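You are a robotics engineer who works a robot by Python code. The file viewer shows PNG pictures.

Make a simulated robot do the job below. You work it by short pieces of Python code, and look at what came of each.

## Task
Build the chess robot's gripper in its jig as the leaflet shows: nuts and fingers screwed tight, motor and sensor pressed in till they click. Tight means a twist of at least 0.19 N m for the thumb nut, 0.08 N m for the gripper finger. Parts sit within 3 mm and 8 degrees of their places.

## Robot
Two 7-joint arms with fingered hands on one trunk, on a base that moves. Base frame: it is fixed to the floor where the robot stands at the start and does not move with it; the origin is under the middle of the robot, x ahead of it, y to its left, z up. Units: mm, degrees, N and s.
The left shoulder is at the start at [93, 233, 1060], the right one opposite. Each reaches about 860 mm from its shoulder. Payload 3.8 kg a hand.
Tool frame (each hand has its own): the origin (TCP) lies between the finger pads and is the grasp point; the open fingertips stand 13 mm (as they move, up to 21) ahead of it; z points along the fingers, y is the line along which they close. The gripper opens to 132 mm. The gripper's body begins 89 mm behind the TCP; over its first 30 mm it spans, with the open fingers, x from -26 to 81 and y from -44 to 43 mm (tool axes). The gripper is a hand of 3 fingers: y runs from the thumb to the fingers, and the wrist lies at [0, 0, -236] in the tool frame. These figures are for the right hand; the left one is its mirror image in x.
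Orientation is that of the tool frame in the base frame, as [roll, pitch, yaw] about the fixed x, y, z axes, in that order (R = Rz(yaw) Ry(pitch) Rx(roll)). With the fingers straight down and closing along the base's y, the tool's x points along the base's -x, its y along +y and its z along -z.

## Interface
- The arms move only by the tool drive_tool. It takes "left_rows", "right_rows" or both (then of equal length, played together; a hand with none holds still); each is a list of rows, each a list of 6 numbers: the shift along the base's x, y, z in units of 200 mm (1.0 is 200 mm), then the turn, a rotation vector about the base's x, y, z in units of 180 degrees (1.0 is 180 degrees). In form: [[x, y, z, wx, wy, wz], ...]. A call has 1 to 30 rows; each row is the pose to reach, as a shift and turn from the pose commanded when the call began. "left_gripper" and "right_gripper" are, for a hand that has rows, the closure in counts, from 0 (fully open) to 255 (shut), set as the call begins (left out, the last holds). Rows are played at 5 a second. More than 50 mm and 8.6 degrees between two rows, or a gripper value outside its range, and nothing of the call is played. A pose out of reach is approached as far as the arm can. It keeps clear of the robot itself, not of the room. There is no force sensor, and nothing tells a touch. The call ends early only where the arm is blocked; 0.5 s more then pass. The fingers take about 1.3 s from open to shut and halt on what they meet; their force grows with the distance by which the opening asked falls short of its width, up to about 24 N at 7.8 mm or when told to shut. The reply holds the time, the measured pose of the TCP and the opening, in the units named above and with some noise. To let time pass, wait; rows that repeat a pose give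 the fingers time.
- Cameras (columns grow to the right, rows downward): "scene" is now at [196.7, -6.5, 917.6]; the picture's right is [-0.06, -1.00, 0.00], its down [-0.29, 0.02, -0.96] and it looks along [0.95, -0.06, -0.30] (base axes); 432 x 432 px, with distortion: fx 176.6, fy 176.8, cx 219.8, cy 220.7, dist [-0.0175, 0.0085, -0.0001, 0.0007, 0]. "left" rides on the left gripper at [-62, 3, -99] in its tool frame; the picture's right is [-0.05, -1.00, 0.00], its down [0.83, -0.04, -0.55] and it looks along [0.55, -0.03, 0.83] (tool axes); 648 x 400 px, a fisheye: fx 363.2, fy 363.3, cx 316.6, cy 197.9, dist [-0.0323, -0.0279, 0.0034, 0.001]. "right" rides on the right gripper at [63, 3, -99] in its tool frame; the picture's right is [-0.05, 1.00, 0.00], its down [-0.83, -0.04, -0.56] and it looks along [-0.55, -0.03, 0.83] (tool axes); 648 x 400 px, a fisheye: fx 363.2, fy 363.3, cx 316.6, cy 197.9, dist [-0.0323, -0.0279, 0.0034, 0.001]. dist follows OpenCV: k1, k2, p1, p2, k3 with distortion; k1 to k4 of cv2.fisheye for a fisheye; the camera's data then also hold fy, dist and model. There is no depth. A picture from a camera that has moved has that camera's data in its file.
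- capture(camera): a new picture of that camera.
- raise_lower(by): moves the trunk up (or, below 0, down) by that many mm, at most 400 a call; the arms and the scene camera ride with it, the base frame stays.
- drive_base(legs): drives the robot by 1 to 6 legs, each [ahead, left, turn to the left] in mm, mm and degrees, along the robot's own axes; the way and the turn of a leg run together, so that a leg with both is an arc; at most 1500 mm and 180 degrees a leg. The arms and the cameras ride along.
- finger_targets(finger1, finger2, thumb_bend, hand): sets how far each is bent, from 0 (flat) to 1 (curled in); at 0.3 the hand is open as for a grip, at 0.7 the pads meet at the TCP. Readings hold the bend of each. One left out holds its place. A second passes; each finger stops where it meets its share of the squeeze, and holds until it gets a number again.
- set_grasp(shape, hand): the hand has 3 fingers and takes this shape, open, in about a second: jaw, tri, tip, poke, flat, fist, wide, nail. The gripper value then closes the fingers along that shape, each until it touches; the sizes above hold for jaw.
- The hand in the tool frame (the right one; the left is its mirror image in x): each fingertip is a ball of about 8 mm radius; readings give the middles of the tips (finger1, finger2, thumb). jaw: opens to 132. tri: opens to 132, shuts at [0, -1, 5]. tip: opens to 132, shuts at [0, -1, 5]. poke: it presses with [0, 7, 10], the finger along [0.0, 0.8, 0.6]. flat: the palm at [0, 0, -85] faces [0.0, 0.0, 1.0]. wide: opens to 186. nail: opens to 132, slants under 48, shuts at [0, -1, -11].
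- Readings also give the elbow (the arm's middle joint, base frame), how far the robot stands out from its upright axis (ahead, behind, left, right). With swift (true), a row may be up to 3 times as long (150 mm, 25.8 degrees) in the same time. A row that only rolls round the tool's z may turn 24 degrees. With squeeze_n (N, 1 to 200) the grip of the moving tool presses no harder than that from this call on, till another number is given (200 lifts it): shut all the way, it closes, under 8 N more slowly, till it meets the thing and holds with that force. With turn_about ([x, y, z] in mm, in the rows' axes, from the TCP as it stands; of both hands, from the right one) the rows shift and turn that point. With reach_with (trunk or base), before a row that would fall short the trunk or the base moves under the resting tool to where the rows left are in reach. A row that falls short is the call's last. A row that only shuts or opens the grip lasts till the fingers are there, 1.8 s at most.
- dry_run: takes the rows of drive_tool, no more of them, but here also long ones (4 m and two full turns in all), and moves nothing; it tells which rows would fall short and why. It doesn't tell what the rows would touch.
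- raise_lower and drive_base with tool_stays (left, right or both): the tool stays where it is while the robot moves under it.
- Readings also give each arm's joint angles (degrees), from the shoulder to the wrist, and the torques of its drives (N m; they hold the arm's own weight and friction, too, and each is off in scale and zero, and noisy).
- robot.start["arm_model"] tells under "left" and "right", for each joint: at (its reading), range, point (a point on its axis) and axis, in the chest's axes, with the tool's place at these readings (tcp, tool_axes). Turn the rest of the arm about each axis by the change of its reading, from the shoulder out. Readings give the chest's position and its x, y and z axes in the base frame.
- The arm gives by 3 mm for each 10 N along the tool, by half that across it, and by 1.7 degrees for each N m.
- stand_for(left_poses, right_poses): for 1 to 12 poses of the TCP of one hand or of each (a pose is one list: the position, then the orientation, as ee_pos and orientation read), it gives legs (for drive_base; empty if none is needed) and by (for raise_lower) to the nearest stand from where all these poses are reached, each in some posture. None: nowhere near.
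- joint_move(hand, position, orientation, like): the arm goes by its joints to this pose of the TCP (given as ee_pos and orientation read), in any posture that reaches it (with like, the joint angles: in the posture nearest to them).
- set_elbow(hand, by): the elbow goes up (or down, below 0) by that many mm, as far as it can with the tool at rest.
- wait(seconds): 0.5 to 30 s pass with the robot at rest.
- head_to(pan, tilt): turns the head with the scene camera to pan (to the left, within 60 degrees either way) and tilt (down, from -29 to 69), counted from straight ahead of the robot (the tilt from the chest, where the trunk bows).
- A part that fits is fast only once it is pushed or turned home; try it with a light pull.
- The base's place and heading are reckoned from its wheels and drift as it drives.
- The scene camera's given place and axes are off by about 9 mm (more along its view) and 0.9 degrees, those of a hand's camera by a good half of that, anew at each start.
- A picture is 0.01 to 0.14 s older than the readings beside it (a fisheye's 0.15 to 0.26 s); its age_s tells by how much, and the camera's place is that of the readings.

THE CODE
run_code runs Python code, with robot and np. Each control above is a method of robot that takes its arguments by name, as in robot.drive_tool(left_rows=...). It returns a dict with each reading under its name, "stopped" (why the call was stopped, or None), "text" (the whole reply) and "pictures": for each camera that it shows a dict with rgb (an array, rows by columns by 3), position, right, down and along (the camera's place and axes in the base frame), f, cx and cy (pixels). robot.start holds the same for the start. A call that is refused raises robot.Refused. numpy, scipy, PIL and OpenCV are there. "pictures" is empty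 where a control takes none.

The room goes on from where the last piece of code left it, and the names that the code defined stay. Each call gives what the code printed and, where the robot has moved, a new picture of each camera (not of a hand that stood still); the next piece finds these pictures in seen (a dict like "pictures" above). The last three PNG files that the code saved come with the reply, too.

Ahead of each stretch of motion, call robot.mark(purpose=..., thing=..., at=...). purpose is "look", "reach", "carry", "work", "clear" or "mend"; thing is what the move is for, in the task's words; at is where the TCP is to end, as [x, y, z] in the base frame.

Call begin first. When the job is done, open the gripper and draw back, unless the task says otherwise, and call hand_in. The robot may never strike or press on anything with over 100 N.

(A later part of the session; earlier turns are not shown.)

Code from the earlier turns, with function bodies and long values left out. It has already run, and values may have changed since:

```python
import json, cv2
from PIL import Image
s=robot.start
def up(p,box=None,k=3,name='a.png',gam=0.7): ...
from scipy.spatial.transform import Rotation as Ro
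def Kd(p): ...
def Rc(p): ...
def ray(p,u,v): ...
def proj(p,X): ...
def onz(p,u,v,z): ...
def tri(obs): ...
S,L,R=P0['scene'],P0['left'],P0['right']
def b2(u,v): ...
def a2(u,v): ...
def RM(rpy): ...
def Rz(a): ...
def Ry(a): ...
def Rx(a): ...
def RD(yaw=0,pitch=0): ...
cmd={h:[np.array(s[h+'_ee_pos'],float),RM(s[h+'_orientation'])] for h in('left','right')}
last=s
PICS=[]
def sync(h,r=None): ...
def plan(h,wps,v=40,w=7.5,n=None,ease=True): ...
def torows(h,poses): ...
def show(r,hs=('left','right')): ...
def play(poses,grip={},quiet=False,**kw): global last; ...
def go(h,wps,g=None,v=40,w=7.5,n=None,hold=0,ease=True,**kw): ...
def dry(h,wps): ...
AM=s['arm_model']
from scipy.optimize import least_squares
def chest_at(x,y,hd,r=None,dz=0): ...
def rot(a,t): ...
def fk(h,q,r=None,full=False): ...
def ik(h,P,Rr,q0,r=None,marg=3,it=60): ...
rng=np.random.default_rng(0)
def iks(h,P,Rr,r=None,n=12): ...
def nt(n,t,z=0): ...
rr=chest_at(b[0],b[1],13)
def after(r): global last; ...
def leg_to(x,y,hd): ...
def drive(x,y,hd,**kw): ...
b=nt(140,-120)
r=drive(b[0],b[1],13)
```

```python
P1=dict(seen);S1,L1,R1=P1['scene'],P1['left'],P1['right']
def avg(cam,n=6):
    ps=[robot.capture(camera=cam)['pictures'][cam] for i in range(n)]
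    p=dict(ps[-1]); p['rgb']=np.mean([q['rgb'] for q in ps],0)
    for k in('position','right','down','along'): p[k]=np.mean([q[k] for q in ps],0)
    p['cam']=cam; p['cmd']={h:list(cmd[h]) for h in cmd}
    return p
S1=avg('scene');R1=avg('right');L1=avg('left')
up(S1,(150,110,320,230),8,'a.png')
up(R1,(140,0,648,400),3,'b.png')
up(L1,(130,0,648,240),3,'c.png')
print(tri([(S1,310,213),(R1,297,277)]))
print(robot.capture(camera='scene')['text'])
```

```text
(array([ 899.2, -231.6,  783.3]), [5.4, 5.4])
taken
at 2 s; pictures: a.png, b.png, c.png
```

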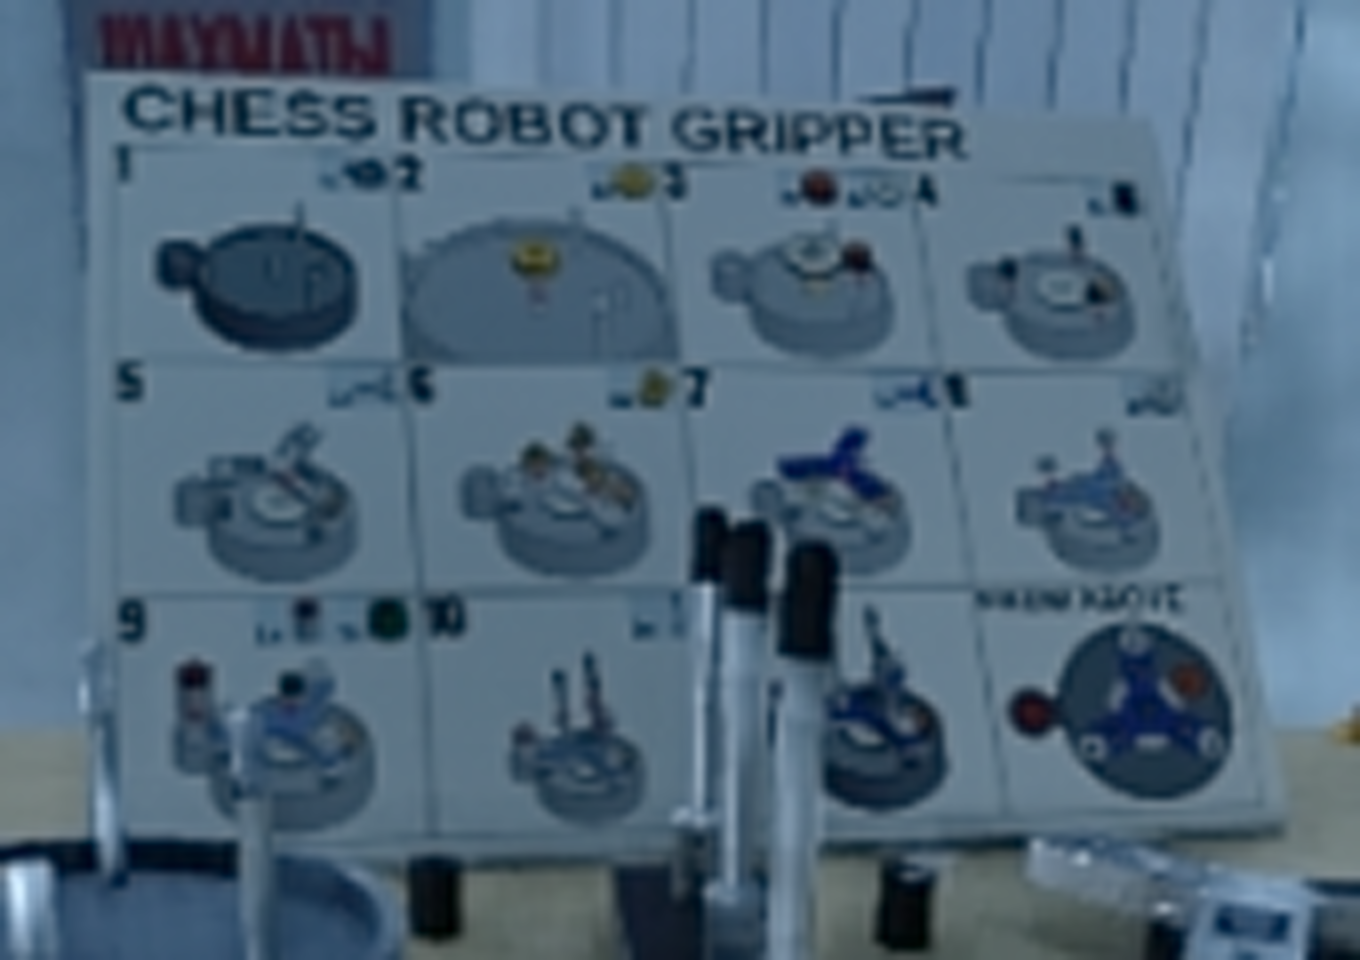

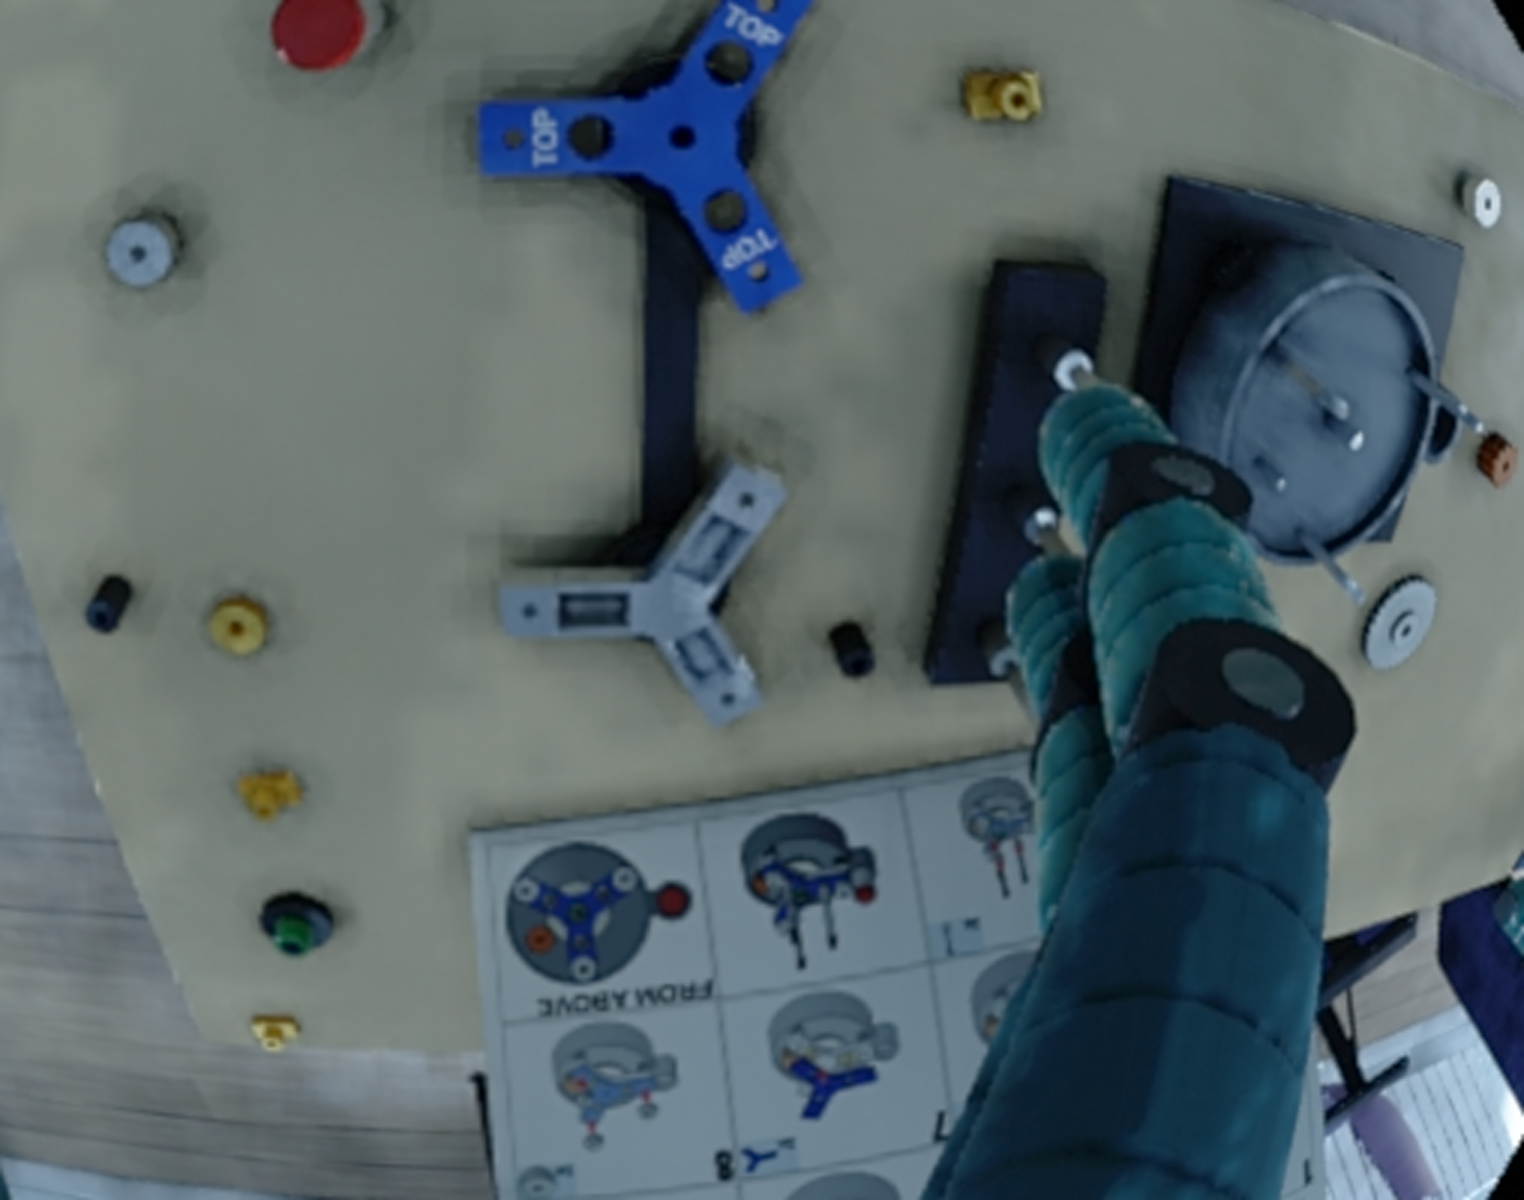

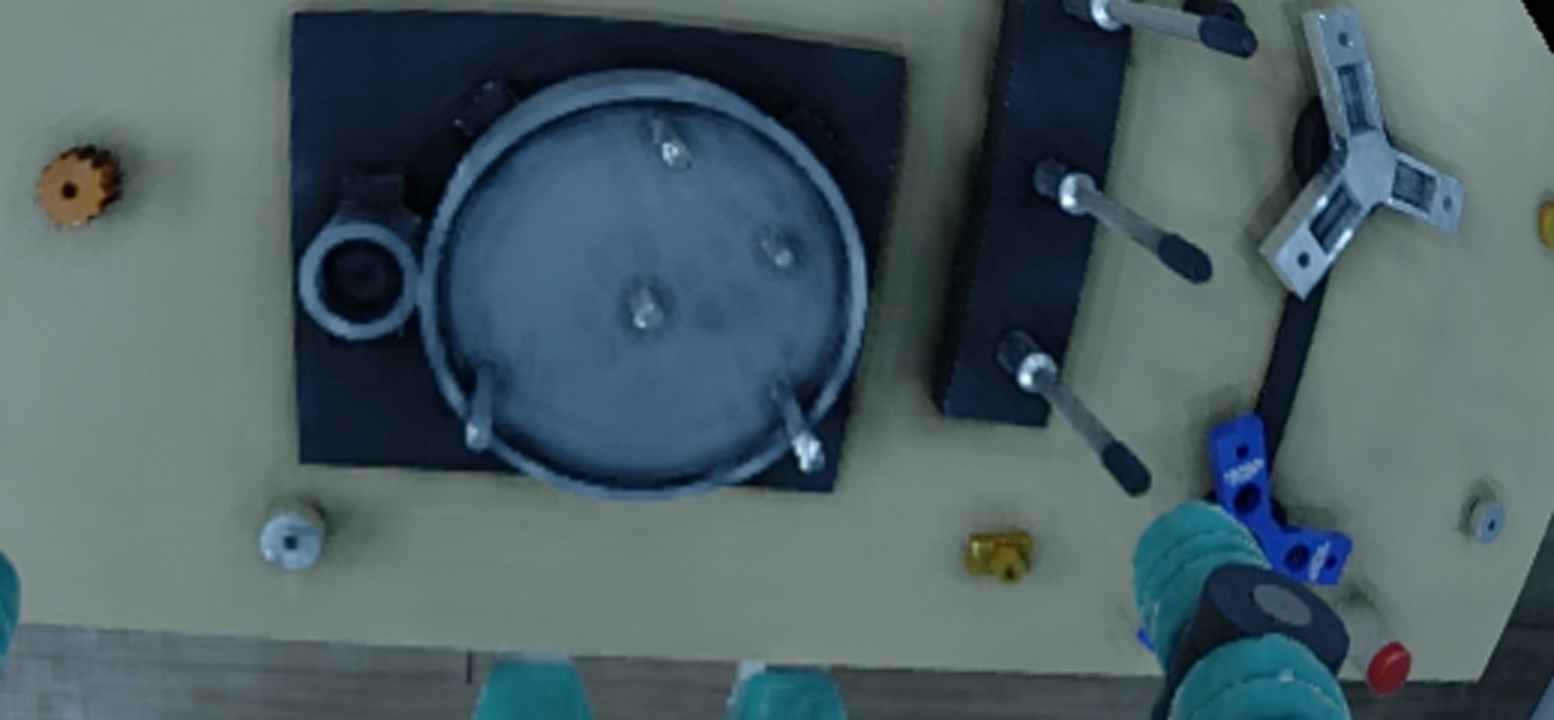

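```python
def s1(u,v): return (150+(u+.5)/8-.5,110+(v+.5)/8-.5)
def r1(u,v): return (140+(u+.5)/3-.5,(v+.5)/3-.5)
def l1(u,v): return (130+(u+.5)/3-.5,(v+.5)/3-.5)
def lf(x):
    BR=x[:3]; a=Rz(x[3]).apply([0,1,0]); u=(Rz(x[3])*Ry(x[4])).apply([0,0,1]); return BR,a,u
def res(x):
    BR,a,u=lf(x);W,H=x[5:7]
    e=[proj(S1,BR)[0]-s1(1283,828),proj(S1,BR+H*u)[0]-s1(1152,117),proj(S1,BR+H*u+W*a)[0]-s1(85,72),proj(R1,BR)[0]-r1(470,830),proj(S,BR+H*u+W*a)[0]-(146,127),proj(S,BR+H*u)[0]-(250,135.5),[(BR[2]-782)]]
    X=onz(R1,*r1(1030,750),782); e.append([np.cross(X-BR,a)[2]/2])
    return np.concatenate(e)
o=least_squares(res,[897,-232,782,18,20,420,300]);print(o.x,o.fun)
LF=o.x; BR,la,lu=lf(LF); LC=BR+LF[5]/2*la+LF[6]/2*lu; ln=np.cross(lu,la); print(LC,ln)
CAMT={'right':np.array([63,3,-99.]),'left':np.array([-62,3,-99.])}
for pitch in (20,28):
    Rr=RD(18,pitch); al=Rr.apply([-0.55,-0.03,0.83]); 
    Pc=LC-al*270; P=Pc-Rr.apply(CAMT['right']); print(pitch,al*100,Pc,P,(P-LC)@ln)
    dry('right',[(P,Rr)])
```

```text
[ 897.6 -234.6  781.7   19.7   29.1  421.3  304.9] [ 2.9  1.8  1.2  0.2  0.4 -0.1  1.5  1.5 -0.6  0.3 -1.4 -0.4 -0.3  0.2]
[896.2 -11.3 915. ] [-0.8 -0.3  0.5]
20 [ 77.1  21.9 -59.2] [ 688.1  -70.4 1074.7] [ 777.5  -44.5 1003.3] 150.35104781019217
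right hand would fall short: row 7, 8, 9, 10 (row 7: joint 2 at its end (1 is at the shoulder); short by 35.0 mm and 2.0 degrees; another posture of the arm reaches the last pose; with reach_with the robot looks for a place from which the rows are in reach)
right fingertips at the last pose, as now bent (base frame): [[746.0, 23.0, 995.0], [768.0, 30.0, 1003.0], [802.0, -115.0, 999.0]]
28 [ 84.2  24.2 -47.5] [ 668.9  -76.6 1043.1] [767.  -47.9 985.3] 151.28916761637805
right hand would fall short: row 7, 8, 9 (row 7: joint 2 at its end (1 is at the shoulder); short by 35.0 mm and 3.0 degrees; another posture of the arm reaches the last pose; with reach_with the robot looks for a place from which the rows are in reach)
right fingertips at the last pose, as now bent (base frame): [[737.0, 20.0, 975.0], [757.0, 27.0, 987.0], [792.0, -119.0, 982.0]]
at 2 s; pictures: scene
```

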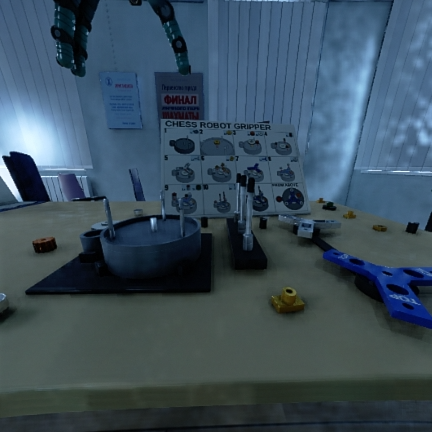

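```python
def nulltrace(h,q,P,Rr,r=None,step=8,N=40):
    out=[]
    lo,hi=np.array(AM[h]['range']).T
    for sg in(1,-1):
        qq=np.array(q,float);prev=None;o=[]
        for i in range(N):
            p,A,pts,axs=fk(h,qq,r,True);J=np.vstack([np.cross(axs,p-pts).T,200*axs.T]);nv=np.linalg.svd(J)[2][-1]
            nv=nv*(sg*np.sign(nv[0]) if prev is None else np.sign(nv@prev));prev=nv
            qn=qq+step*nv
            if (qn<lo).any() or (qn>hi).any():break
            qq,e,el=ik(h,P,Rr,qn,r,marg=0);o.append((qq,el))
        out.append(o)
    return out[1][::-1]+out[0]
for q,el in nulltrace('right',last['right_joint angles'],*cmd['right'],step=12): print(q,el)
Pl=np.array([767,-48,985.]);Rl=RD(18,28)
print()
for x in iks('right',Pl,Rl,n=20): print(round(x[0]),x[1],x[2])
```

```text
[ -52.9  126.4  124.6  115.6  122.7 -112.9  -23.9] [ 496.  -521.6 1161. ]
[ -45.3  125.2  115.9  115.4  123.9 -110.8  -25.4] [ 488.7 -523.8 1170.2]
[ -37.5  124.5  107.2  115.2  125.1 -109.   -26.8] [ 482.  -525.3 1178.4]
[ -29.6  124.1   98.5  115.   126.3 -107.3  -28.1] [ 475.8 -526.3 1186. ]
[ -21.7  123.9   89.8  115.   127.6 -105.8  -29.3] [ 469.7 -526.8 1193.3]
[ -13.8  124.1   81.1  115.   128.9 -104.2  -30.6] [ 463.5 -526.9 1200.5]
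[  -5.9  124.5   72.4  115.2  130.2 -102.6  -31.9] [ 457.  -526.6 1208. ]
[   1.8  125.3   63.7  115.4  131.6 -100.9  -33.4] [ 449.9 -525.9 1216. ]
[  9.4 126.5  55.  115.6 133.1 -99.  -35.1] [ 441.8 -524.4 1224.8]
[ 23.6 130.6  37.8 116.3 136.7 -94.4 -39.6] [ 420.9 -517.8 1246.9]
[ 29.8 133.9  29.5 116.6 139.1 -91.5 -42.8] [ 406.9 -511.1 1261.1]
[ 34.8 138.3  21.8 116.9 142.1 -88.2 -46.8] [ 390.1 -500.7 1277.5]
[ 38.4 143.7  14.9 117.2 145.7 -84.6 -51.7] [ 371.4 -485.5 1295.2]

24 [121.6  59.1 -64.3 104.   78.5 -91.3 -23.4] [ 621.3 -370.6 1125. ]
17 [114.8  55.8 -54.3 103.7  73.7 -98.  -25.1] [ 628.6 -362.1 1093.3]
16 [113.5  54.9 -52.2 103.7  72.7 -99.5 -25.5] [ 629.9 -359.7 1086.6]
12 [ 110.5   52.8  -47.5  103.6   70.  -102.9  -26.7] [ 632.4 -353.2 1070.5]
9 [ 107.7   50.4  -43.   103.5 -112.9  106.3  151.9] [ 634.2 -345.7 1054.5]
7 [ 106.3   48.9  -40.5  103.4   65.4 -108.2  -29. ] [ 634.8 -340.7 1045.6]
5 [ 164.8   56.  -125.2  103.8  -75.6   53.4  155.7] [ 543.5 -341.4 1286. ]
4 [ 104.4   46.7  -37.1  103.4 -117.2  110.9  149.7] [ 635.3 -333.4 1033.2]
4 [ 104.2   46.4  -36.7  103.3 -117.5  111.3  149.4] [ 635.3 -332.4 1031.7]
at 2 s; pictures: none, as the robot has not moved
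```

```python
q0=np.array(last['right_joint angles']);q1,e,el=ik('right',Pl,Rl,[121.6,59.1,-64.3,104,78.5,-91.3,-23.4])
for u in np.linspace(0,1,11):
    P,A,pts,_=fk('right',q0+(q1-q0)*u,full=True); print(P,A[:,2]*100,pts[3],round((P-LC)@ln))
for x in iks('right',*cmd['right'],n=20): print(round(x[0]),x[1],x[2])
```

```text
[ 572.4 -264.6 1053.7] [   0.   -0. -100.] [ 432.6 -522.9 1233.8] 409
[ 604.3 -295.  1053.8] [  7.5   8.3 -99.4] [ 423.9 -551.2 1205. ] 391
[ 633.5 -316.7 1044.8] [ 12.8  15.9 -97.9] [ 426.  -570.8 1170.7] 369
[ 661.4 -324.9 1028.5] [ 16.1  22.4 -96.1] [ 439.  -580.1 1135.4] 341
[ 688.5 -316.8 1008.7] [ 17.7  27.5 -94.5] [ 461.7 -578.1 1103.1] 307
[ 713.7 -292.1  989.6] [ 18.3  30.7 -93.4] [ 491.7 -564.5 1078. ] 269
[ 735.2 -253.3  974.7] [ 18.9  31.6 -93. ] [ 525.6 -540.  1063.2] 233
[ 751.2 -204.4  966.4] [ 20.7  30.1 -93.1] [ 559.4 -506.2 1060.5] 201
[ 761.1 -150.7  965.4] [ 25.1  26.3 -93.1] [ 589.  -464.9 1070.7] 177
[765.7 -97.3 971.5] [ 33.   20.8 -92.1] [ 610.7 -418.9 1092.9] 160
[767. -48. 985.] [ 44.6  14.5 -88.3] [ 621.2 -370.6 1125.1] 151
9 [ 34.9 138.4  21.7 116.9 -37.8  88.1 133.1] [ 389.7 -500.5 1277.8]
8 [ -26.2  124.    94.8  115.   126.9 -106.7  -28.6] [ 473.1 -526.5 1189.2]
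7 [-33.1 124.2 102.3 115.1 -54.2 108.1 152.5] [ 478.4 -526.  1182.8]
4 [ 37.8 142.6  16.2 117.1 -35.   85.3 129.3] [ 375.1 -488.9 1291.7]
4 [ 38.1 143.2  15.5 117.2 -34.6  84.9 128.8] [ 373.  -487.2 1293.6]
3 [-48.  125.6 119.  115.4 -56.5 111.5 155.1] [ 491.  -523.2 1167.1]
3 [151.8 -19.7  82.6 123.7  53.9 111.6   7.7] [ 453.5  -18.7 1164.9]
3 [ 166.7   96.3 -100.1  123.7  128.3 -102.4  -28.5] [ 472.2 -533.2 1209.7]
3 [152.6 -19.7  83.6 123.7  53.8 111.    8.1] [ 451.1  -18.4 1167.7]
3 [153.5 -19.8  84.7 123.7  53.6 110.3   8.7] [ 448.2  -18.2 1171. ]
3 [125.3  93.2 -51.  123.  -52.4 112.  159.2] [ 511.5 -526.9 1163.3]
3 [125.3  93.2 -51.  123.  -52.4 112.  159.2] [ 511.5 -526.9 1163.3]
3 [ 38.7 144.   14.5 117.2 -34.   84.4 128. ] [ 369.9 -484.8 1296.1]
3 [-49.9 125.8 121.1 115.5 -56.8 112.  155.4] [ 492.6 -522.9 1164.8]
3 [-49.9 125.8 121.2 115.5 -56.8 112.  155.5] [ 492.8 -522.7 1164.8]
3 [ 125.1   93.2  -50.8  123.   127.5 -112.   -20.7] [ 511.6 -527.  1163. ]
at 2 s; pictures: none, as the robot has not moved
```

```python
print(tri([(S1,251,178),(L1,*l1(1138,482))]))
def jmove(h,P,Rr,like):
    r=robot.joint_move(hand=h,position=[float(x) for x in P],orientation=[float(x) for x in Rr.as_euler('xyz',degrees=True)],like=[float(x) for x in like])
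    after(r); cmd[h]=[np.array(P,float),Rr]
    if r['stopped']: sync(h)
    show(r,[h]); return r
Pl=np.array([780,-48,1002.]);Rl=RD(18,22)
q1,e,el=ik('right',Pl,Rl,q1);print(q1,e)
robot.mark(purpose='look',thing='leaflet',at=list(Pl))
r=jmove('right',Pl,Rl,q1)
R2=avg('right',8)
def rect(p,O,ax,ay,W,H,k):
    xs,ys=np.meshgrid((np.arange(int(W*k))+.5)/k,(np.arange(int(H*k))+.5)/k)
    X=O+xs[...,None]*ax+ys[...,None]*ay
    uv=proj(p,X.reshape(-1,3)).reshape(xs.shape+(2,)).astype(np.float32)
    return cv2.remap(np.asarray(p['rgb'],np.float32),uv[...,0],uv[...,1],cv2.INTER_CUBIC)
def sv(im,name,gam=.7): Image.fromarray((255*np.clip(im/255.,0,1)**gam).astype(np.uint8)).save(name)
im=rect(R2,BR+la*430+lu*310,-la,-lu,440,320,3.5); sv(im*1.2,'a.png')
```

```text
(array([602.6, -50.5, 903.7]), [1.7, 1.7])
[124.3  56.2 -64.1  93.3  84.3 -94.8 -30.5] 0.04862948584784322
t 6.3 stopped None
  right [780.5, -47.6, 1000.0] [180.0, 21.7, -161.8] open 131.8 q [126.2, 57.2, -67.2, 93.4, 86.1, -92.7, -30.6] err [ 0.5  0.4 -2. ]
at 6 s; pictures: scene, right, a.png
```

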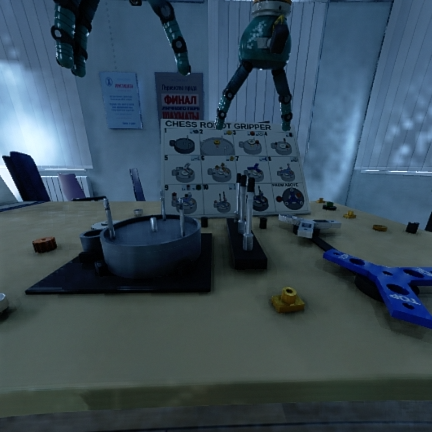

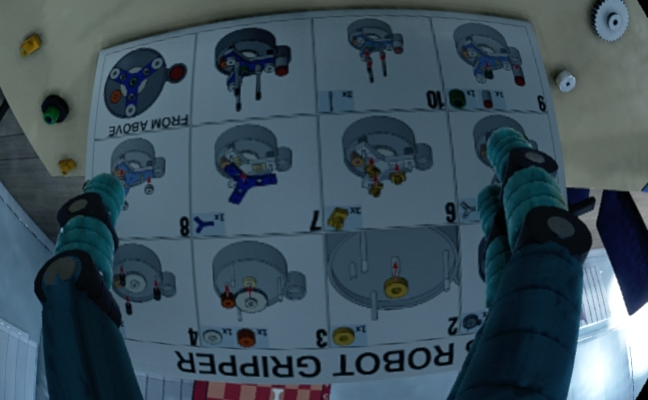

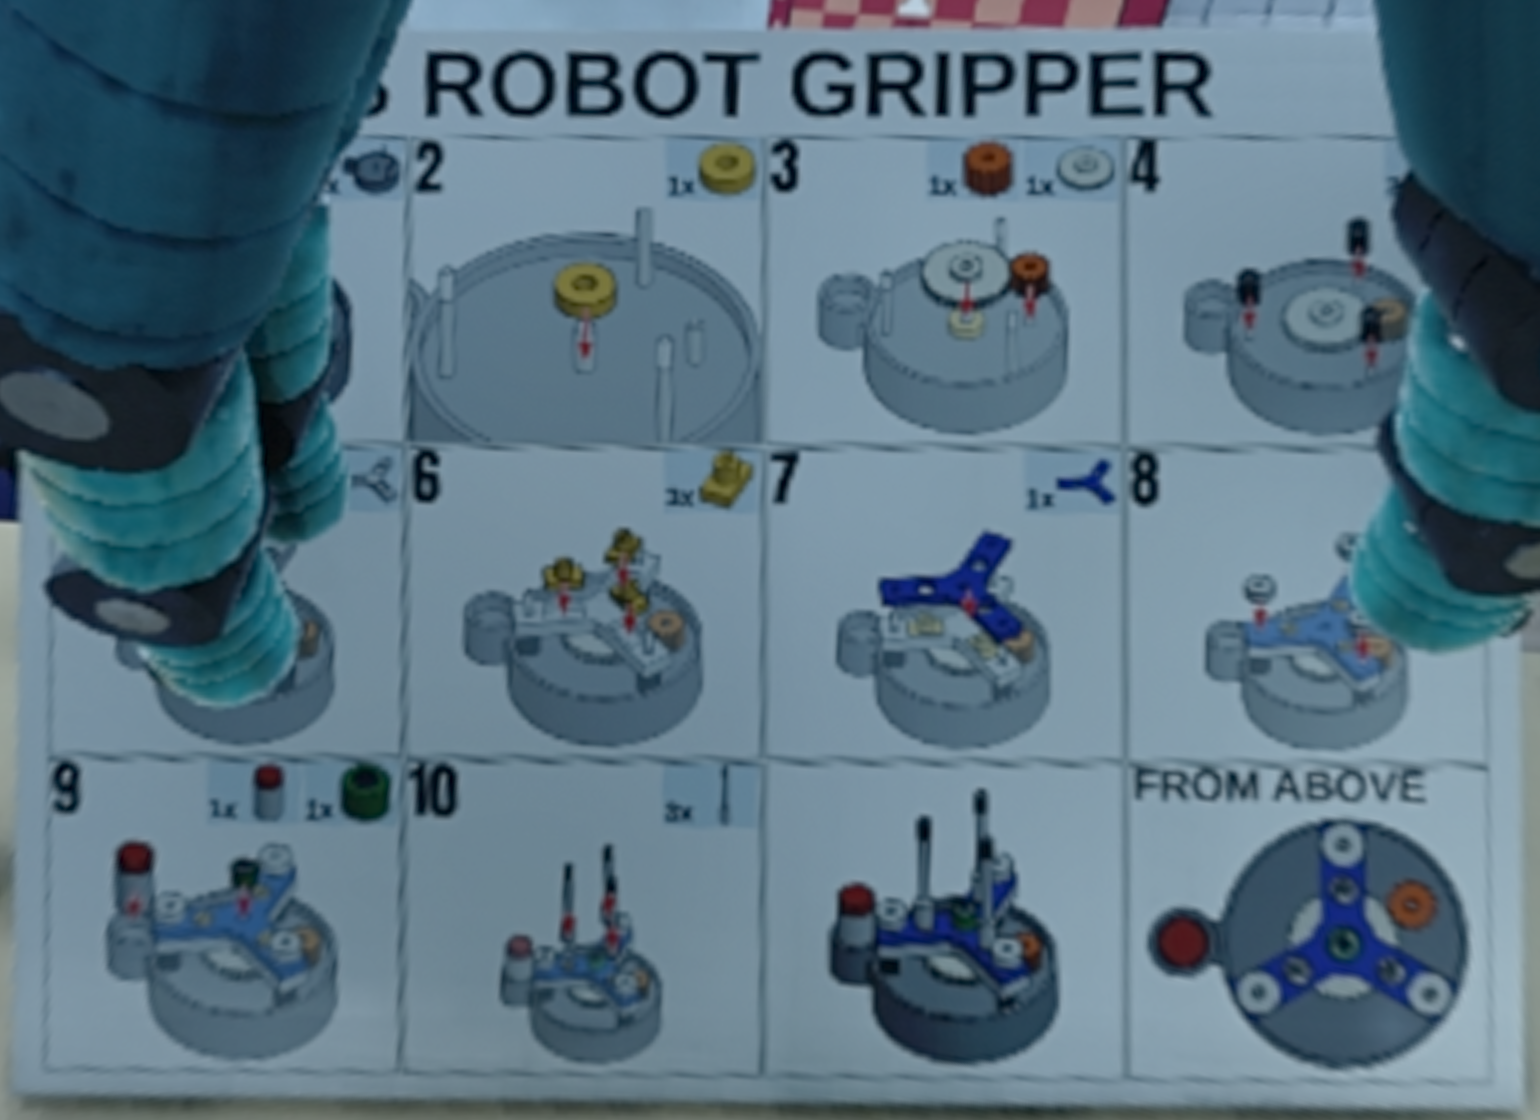

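```python
R2=avg('right',20)
O=BR+la*430+lu*310
def pan(x0,y0,x1,y1,k=7): return rect(R2,O-la*x0/3.5-lu*y0/3.5,-la,-lu,(x1-x0)/3.5,(y1-y0)/3.5,k)
def sharp(im,s=3,a=1.0): return im+a*(im-cv2.GaussianBlur(im,(0,0),s))
sv(sharp(pan(400,130,1130,760),5)*1.25,'a.png')
sv(sharp(np.vstack([pan(40,760,770,1080),pan(760,760,1490,1080)]),5)*1.25,'b.png')
A=cv2.resize(R2['rgb'][20:190,0:100],None,fx=6,fy=6,interpolation=cv2.INTER_CUBIC);B=cv2.resize(R2['rgb'][0:170,540:648],None,fx=6,fy=6,interpolation=cv2.INTER_CUBIC)
sv(np.hstack([A,B])*1.2,'c.png',.6)
```

```text
at 6 s; pictures: a.png, b.png, c.png
```

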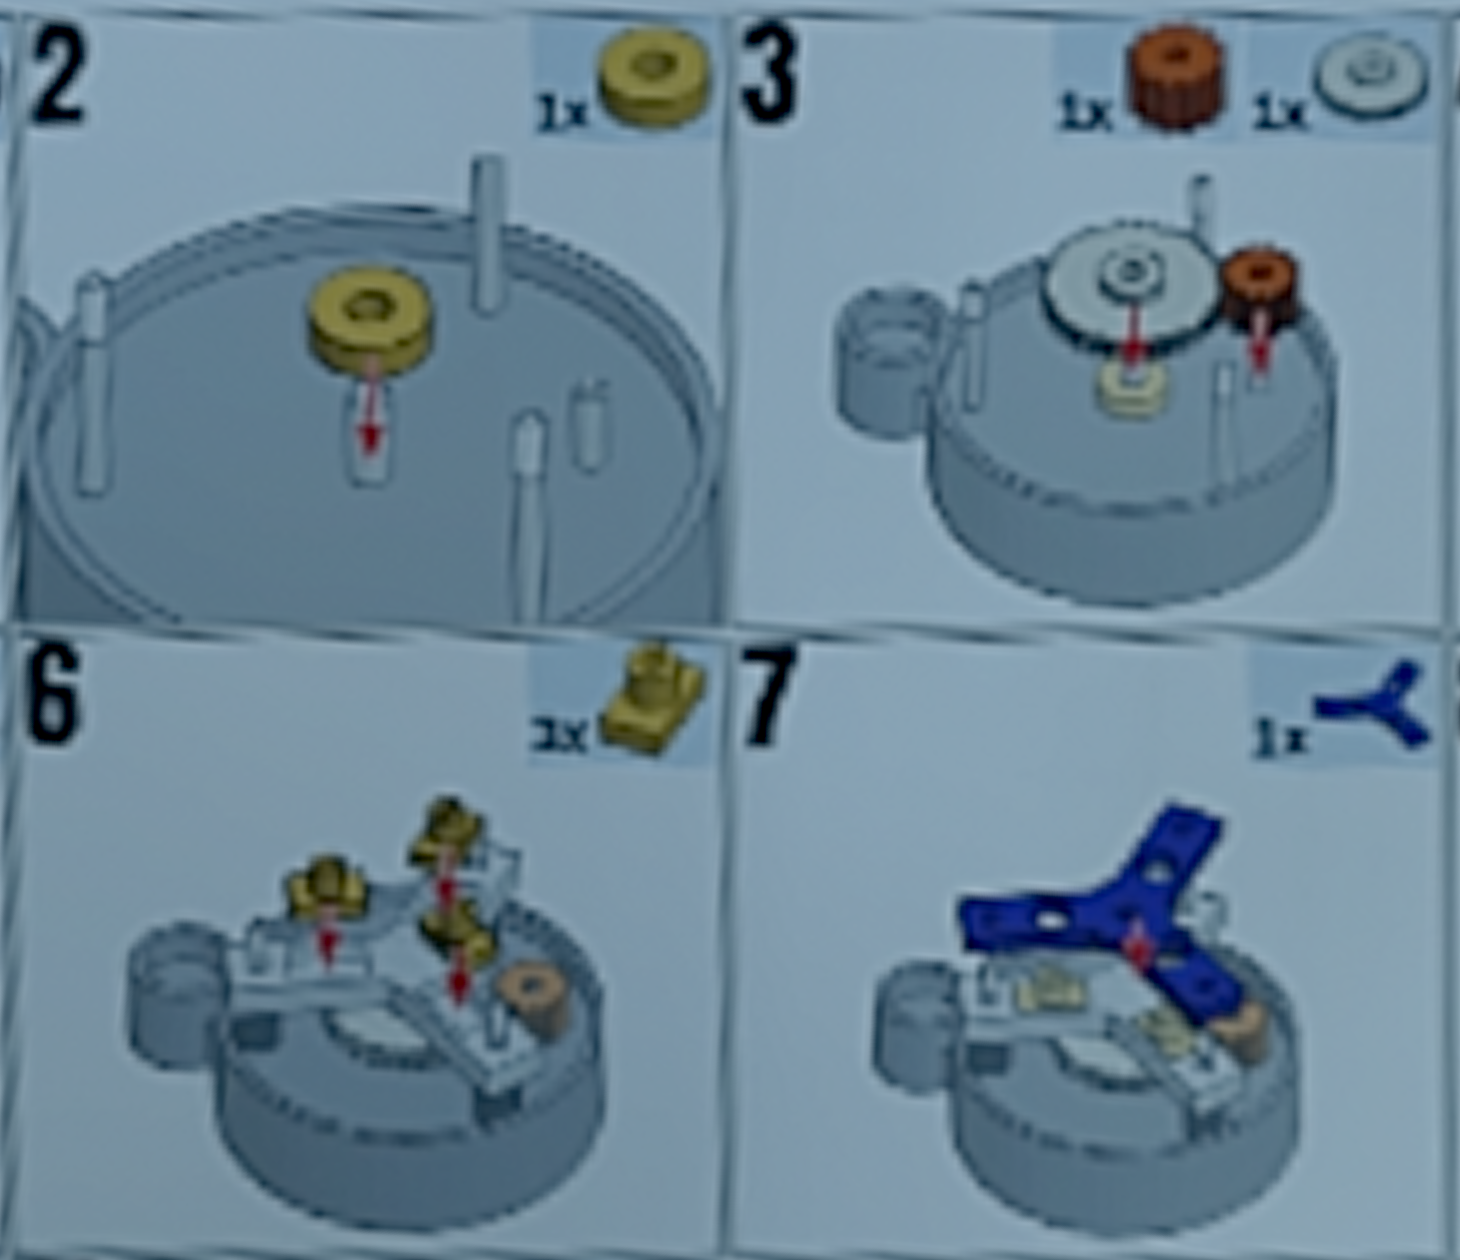

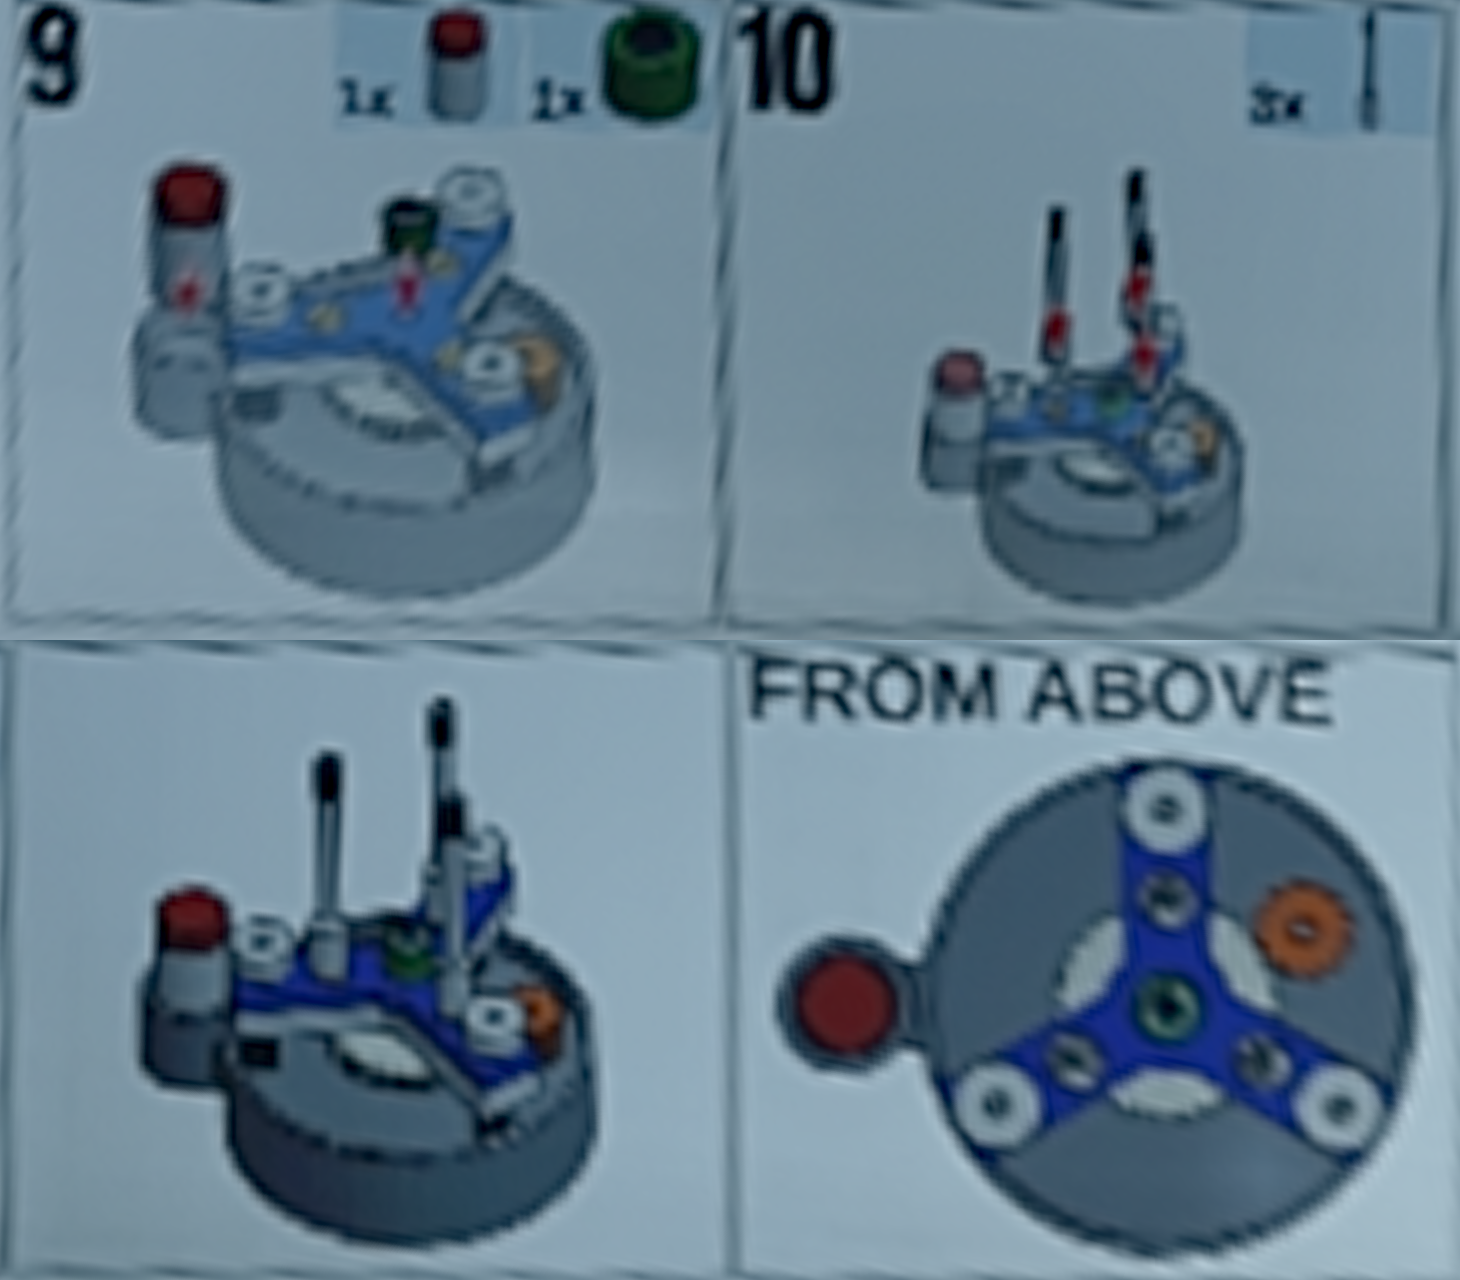

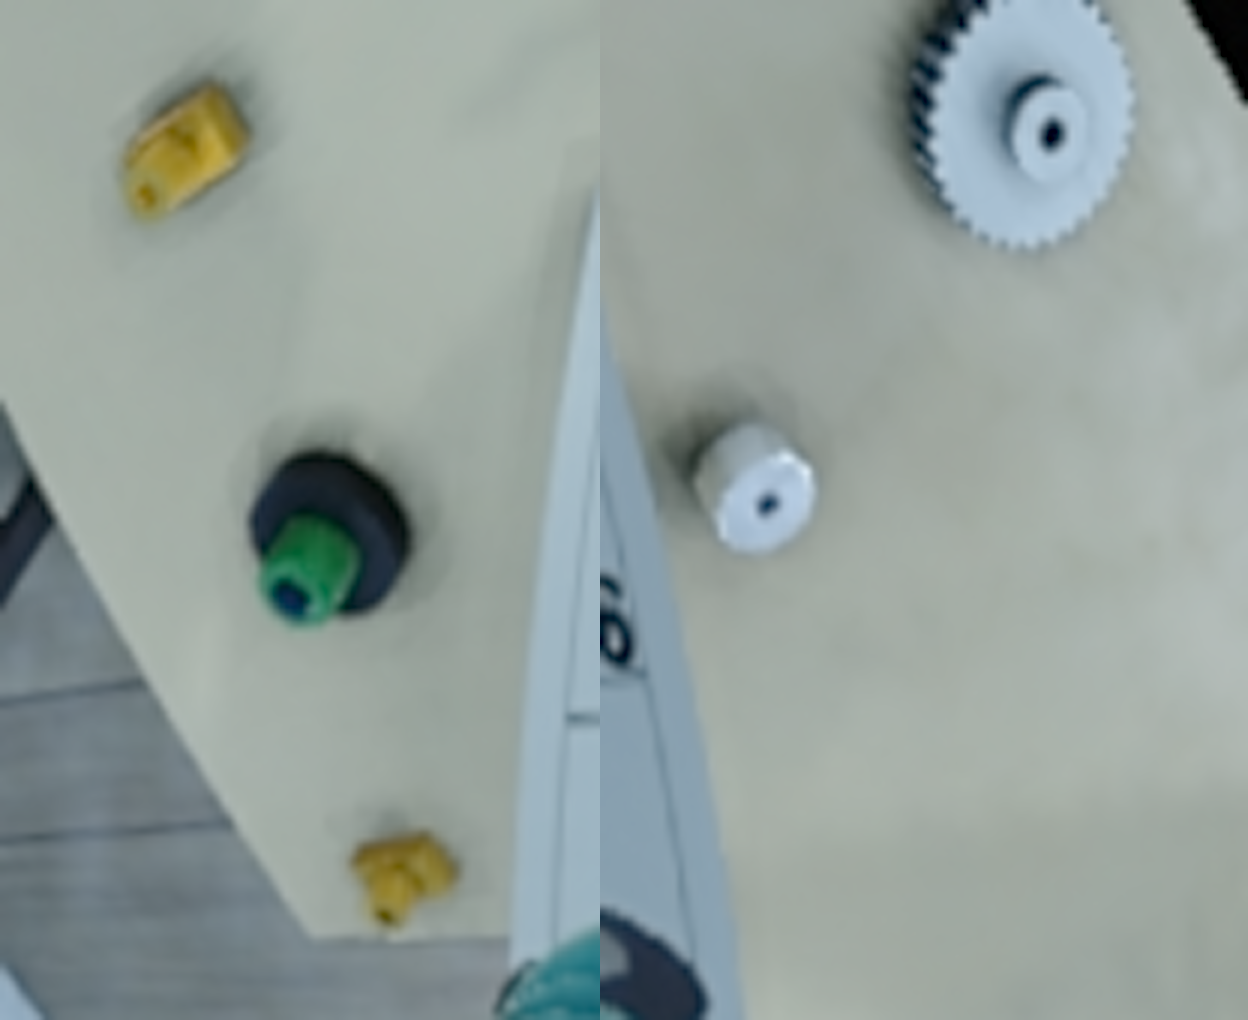

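```python
np.set_printoptions(precision=2,suppress=True)
rs=[robot.capture(camera='right') for i in range(6)]
print(rs[0].keys())
for r in rs:
    p=r['pictures']['right']; print(p['position'],p['along']*100,p['right']*100,p['age_s'])
for nm,p,h,rd in [('R',R,'right',s),('L',L,'left',s),('R2',R2,'right',last),('R2',seen['right'] if 'right' in seen else R2,'right',last),('L1',L1,'left',last)]:
    Rt=RM(rd[h+'_orientation']); print(nm,Rt.inv().apply(p['position']-rd[h+'_ee_pos']),(Rt.as_matrix().T@Rc(p)).T.ravel()*100)
print(np.std(rs[0]['pictures']['right']['rgb'].astype(float)-rs[1]['pictures']['right']['rgb']))
import os,subprocess; print(os.cpu_count(), cv2.__version__)
```

```text
dict_keys(['stopped', 'text', 'taken', 'pictures'])
[ 688.3  -74.4 1069.9] [ 79.16  23.08 -56.58] [-26.61  96.37   2.08] 0.221
[ 688.3  -74.4 1069.9] [ 79.16  23.08 -56.58] [-26.61  96.37   2.08] 0.221
[ 688.3  -74.4 1069.9] [ 79.16  23.08 -56.58] [-26.61  96.37   2.08] 0.221
[ 688.3  -74.4 1069.9] [ 79.16  23.08 -56.58] [-26.61  96.37   2.08] 0.221
[ 688.3  -74.4 1069.9] [ 79.16  23.08 -56.58] [-26.61  96.37   2.08] 0.221
[ 688.3  -74.4 1069.9] [ 79.16  23.08 -56.58] [-26.61  96.37   2.08] 0.221
R [ 62.5    4.36 -98.32] [ -5.17  99.86  -0.51 -82.98  -4.58 -55.62 -55.57  -2.45  83.1 ]
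L [-62.4   3.1 -98.2] [ -5.33 -99.86  -0.08  83.12  -4.38 -55.41  55.33  -3.02  83.24]
R2 [  63.31    3.34 -100.43] [ -5.25  99.86  -0.15 -82.92  -4.45 -55.72 -55.65  -2.8   83.04]
R2 [  63.31    3.34 -100.43] [ -5.25  99.86  -0.15 -82.92  -4.45 -55.72 -55.65  -2.8   83.04]
L1 [-62.14   3.31 -99.6 ] [ -5.14 -99.87  -0.12  83.05  -4.2  -55.53  55.46  -2.95  83.16]
3.7172310183058657
2 4.12.0
at 6 s; pictures: none, as the robot has not moved
```

```python
p=robot.capture(camera='left')['pictures']['left']
print(p['position'],p['along']*100,p['right']*100); print(L1['position'],L1['along']*100,L1['right']*100); print(P1['left']['position'],P1['left']['along']*100)
print(last['left_ee_pos'],last['left_orientation'],last['chest position'],last['robot x, y, heading'])
p=robot.capture(camera='scene')['pictures']['scene'];print(p['position'],S1['position'],p['along']*100,S1['along']*100)
print(R2['position'],last['pictures'].keys(),seen['right']['position'] if 'right' in seen else None)
print(robot.dry_run(right_rows=[[0,0,0,0,0,0]]).keys())
```

```text
[ 678.   138.8 1148.1] [-53.41 -15.34 -83.14] [ 27.47 -96.15   0.09]
[ 678.   138.8 1148.4] [-53.38 -15.35 -83.16] [ 27.47 -96.15   0.12]
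[ 678.   138.8 1148.4] [-53.38 -15.35 -83.16]
[618.2, 121.6, 1048.8] [180.0, 0.0, -167.0] [216.6, -75.9, 1048.2] [170.4, -86.5, 13.0]
[363.9 -47.6 917.1] [363.8 -47.6 917.5] [ 94.25  15.61 -29.56] [ 94.24  15.59 -29.59]
[ 688.3  -74.4 1069.9] dict_keys([]) [ 688.3  -74.4 1069.9]
dict_keys(['stopped', 'text', 'every row is in reach', 'right fingertips at the last pose, as now bent (base frame)', 'pictures'])
at 6 s; pictures: scene
```

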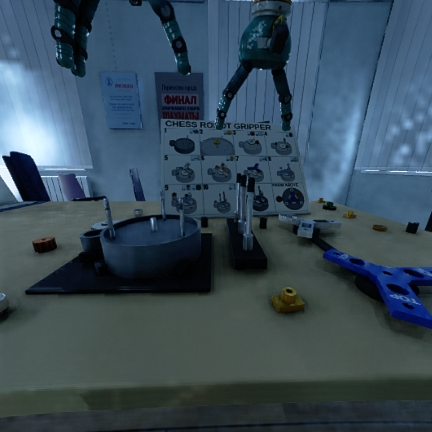

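```python
def mount(h):
    sg=1 if h=='right' else -1
    a=np.radians(3);t=np.radians(33.7)
    pos=np.array([sg*62.5,3.28,-99]); al=np.array([-sg*np.sin(t)*np.cos(a),-np.sin(t)*np.sin(a),np.cos(t)]); ri=np.array([-np.sin(a),sg*np.cos(a),0]); dn=np.cross(al,ri)
    return pos,np.array([ri,dn,al]).T
MN={h:mount(h) for h in('left','right')}
def tcp_of(p,h):
    U,_,Vt=np.linalg.svd(Rc(p)); Rt=U@Vt@MN[h][1].T
    return np.array(p['position'])-Rt@MN[h][0],Ro.from_matrix(Rt)
def now(h): return tcp_of(robot.capture(camera=h)['pictures'][h],h)
for p,h in[(R,'right'),(L,'left'),(R1,'right'),(L1,'left'),(R2,'right')]:
    P,Rr=tcp_of(p,h);print(P,Rr.as_euler('xyz',degrees=True))
V={'R0':R,'L0':L,'S0':S,'R1':R1,'L1':L1,'S1':S1,'R2':R2}
for k,p in V.items(): p['cam']={'R':'right','L':'left','S':'scene'}[k[0]]; p['stand']=0 if k[1]=='0' else 1
STAND=1
def snap(cam,name=None,n=8):
    p=avg(cam,n);p['stand']=STAND;p['rd']={k:v for k,v in last.items() if k not in('pictures','text')}
    if name is None: name=cam[0].upper()+str(1+max(int(k[1:]) for k in V if k[0]==cam[0].upper()))
    V[name]=p;p['name']=name
    if cam!='scene':
        P,Rr=tcp_of(p,cam);print(name,'tcp',P,'err',P-cmd[cam][0],'rot err',np.degrees((Rr*cmd[cam][1].inv()).as_rotvec()),'tips',last.get(cam+'_fingertips'),last.get(cam+'_opening'))
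    else: print(name)
    return p
print(onz(R1,*r1(236,628),788))
robot.mark(purpose='reach',thing='brass washer',at=[786,-348,790])
r=robot.set_grasp(shape='nail',hand='right');after(r);print(r['right_fingertips'],r['right_bend'])
go('right',[([750,-200,985],RD(0,8)),([775,-335,900],RD(-15,0))],g=150)
snap('right');snap('scene');
```

```text
[ 351.49 -262.69 1053.82] [ 179.91    0.11 -179.96]
[ 481.89  101.28 1049.05] [-179.95    0.05 -179.95]
[ 571.32 -264.13 1053.46] [ 179.9     0.06 -167.08]
[ 617.8   121.47 1049.44] [-179.93   -0.03 -167.06]
[ 779.41  -47.76 1001.29] [ 179.92   21.87 -161.81]
[ 787.34 -352.21  788.  ]
[[11.9, 74.1, 4.8], [-12.1, 74.5, 5.2], [-0.1, -75.3, 4.0]] [0.3, 0.3, 0.3]
t 9.6 stopped None
  right [774.5, -335.0, 900.2] [179.9, 0.1, 165.2] open 53.9 q [106.3, 88.5, -67.9, 93.0, 100.1, -93.7, -31.7] err [-0.5  0.   0.2]
R3 tcp [ 774.98 -335.24  900.54] err [-0.02 -0.24  0.54] rot err [ 0.09 -0.16  0.23] tips [[11.7, 34.8, -6.8], [-11.5, 35.3, -6.6], [-0.2, -36.3, -7.1]] 53.9
S2
at 10 s; pictures: scene, right
```

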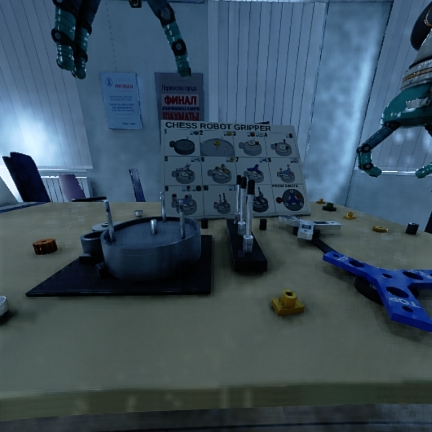

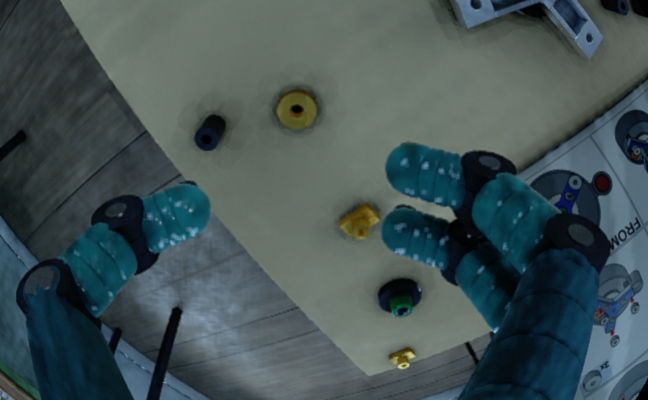

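```python
def zoom(p,box,k,grid=10,gam=.7,gain=1.0,pts=None):
    x0,y0,x1,y1=[int(round(b)) for b in box]
    src=np.asarray(p['rgb'],np.float32)
    xs,ys=np.meshgrid(x0+np.arange((x1-x0)*k)/k,y0+np.arange((y1-y0)*k)/k)
    im=cv2.remap(src,xs.astype(np.float32),ys.astype(np.float32),cv2.INTER_CUBIC)
    im=np.ascontiguousarray((255*np.clip(gain*im/255.,0,1)**gam).astype(np.uint8))
    if grid:
        for x in range(int(np.ceil(x0/grid))*grid,x1,grid):
            cv2.line(im,((x-x0)*k,0),((x-x0)*k,8),(255,255,0),1);cv2.putText(im,str(x),((x-x0)*k+2,20),0,.4,(255,255,0),1)
        for y in range(int(np.ceil(y0/grid))*grid,y1,grid):
            cv2.line(im,(0,(y-y0)*k),(8,(y-y0)*k),(255,255,0),1);cv2.putText(im,str(y),(10,(y-y0)*k+4),0,.4,(255,255,0),1)
    if pts is not None:
        for u,v in pts:
            if np.isfinite(u) and abs(u)<2000 and abs(v)<2000: cv2.circle(im,(int(round((u-x0)*k*16)),int(round((v-y0)*k*16))),18,(255,0,0),-1,cv2.LINE_AA,4)
    return im
def save(ims,name,cols=None):
    if not isinstance(ims,list): ims=[ims]
    cols=cols or len(ims);H=max(i.shape[0] for i in ims);W=max(i.shape[1] for i in ims)
    out=np.zeros((H*((len(ims)+cols-1)//cols),W*cols,3),np.uint8)
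    for i,m in enumerate(ims): out[H*(i//cols):H*(i//cols)+m.shape[0],W*(i%cols):W*(i%cols)+m.shape[1]]=m
    Image.fromarray(out).save(name)
save(zoom(V['S2'],(340,60,432,240),6,20,gain=1.3),'a.png')
save(zoom(V['R3'],(180,60,440,390),4,20),'b.png')
print(last['chest position'],last['chest axes'],last['robot x, y, heading'],V['S2']['position'])
```

```text
[215.9, -74.9, 1051.4] [[0.8537, 0.1955, -0.4828], [-0.2232, 0.9748, -0.0001], [0.4706, 0.1078, 0.8757]] [170.4, -86.5, 13.0] [364.1 -47.4 920.1]
at 10 s; pictures: a.png, b.png
```

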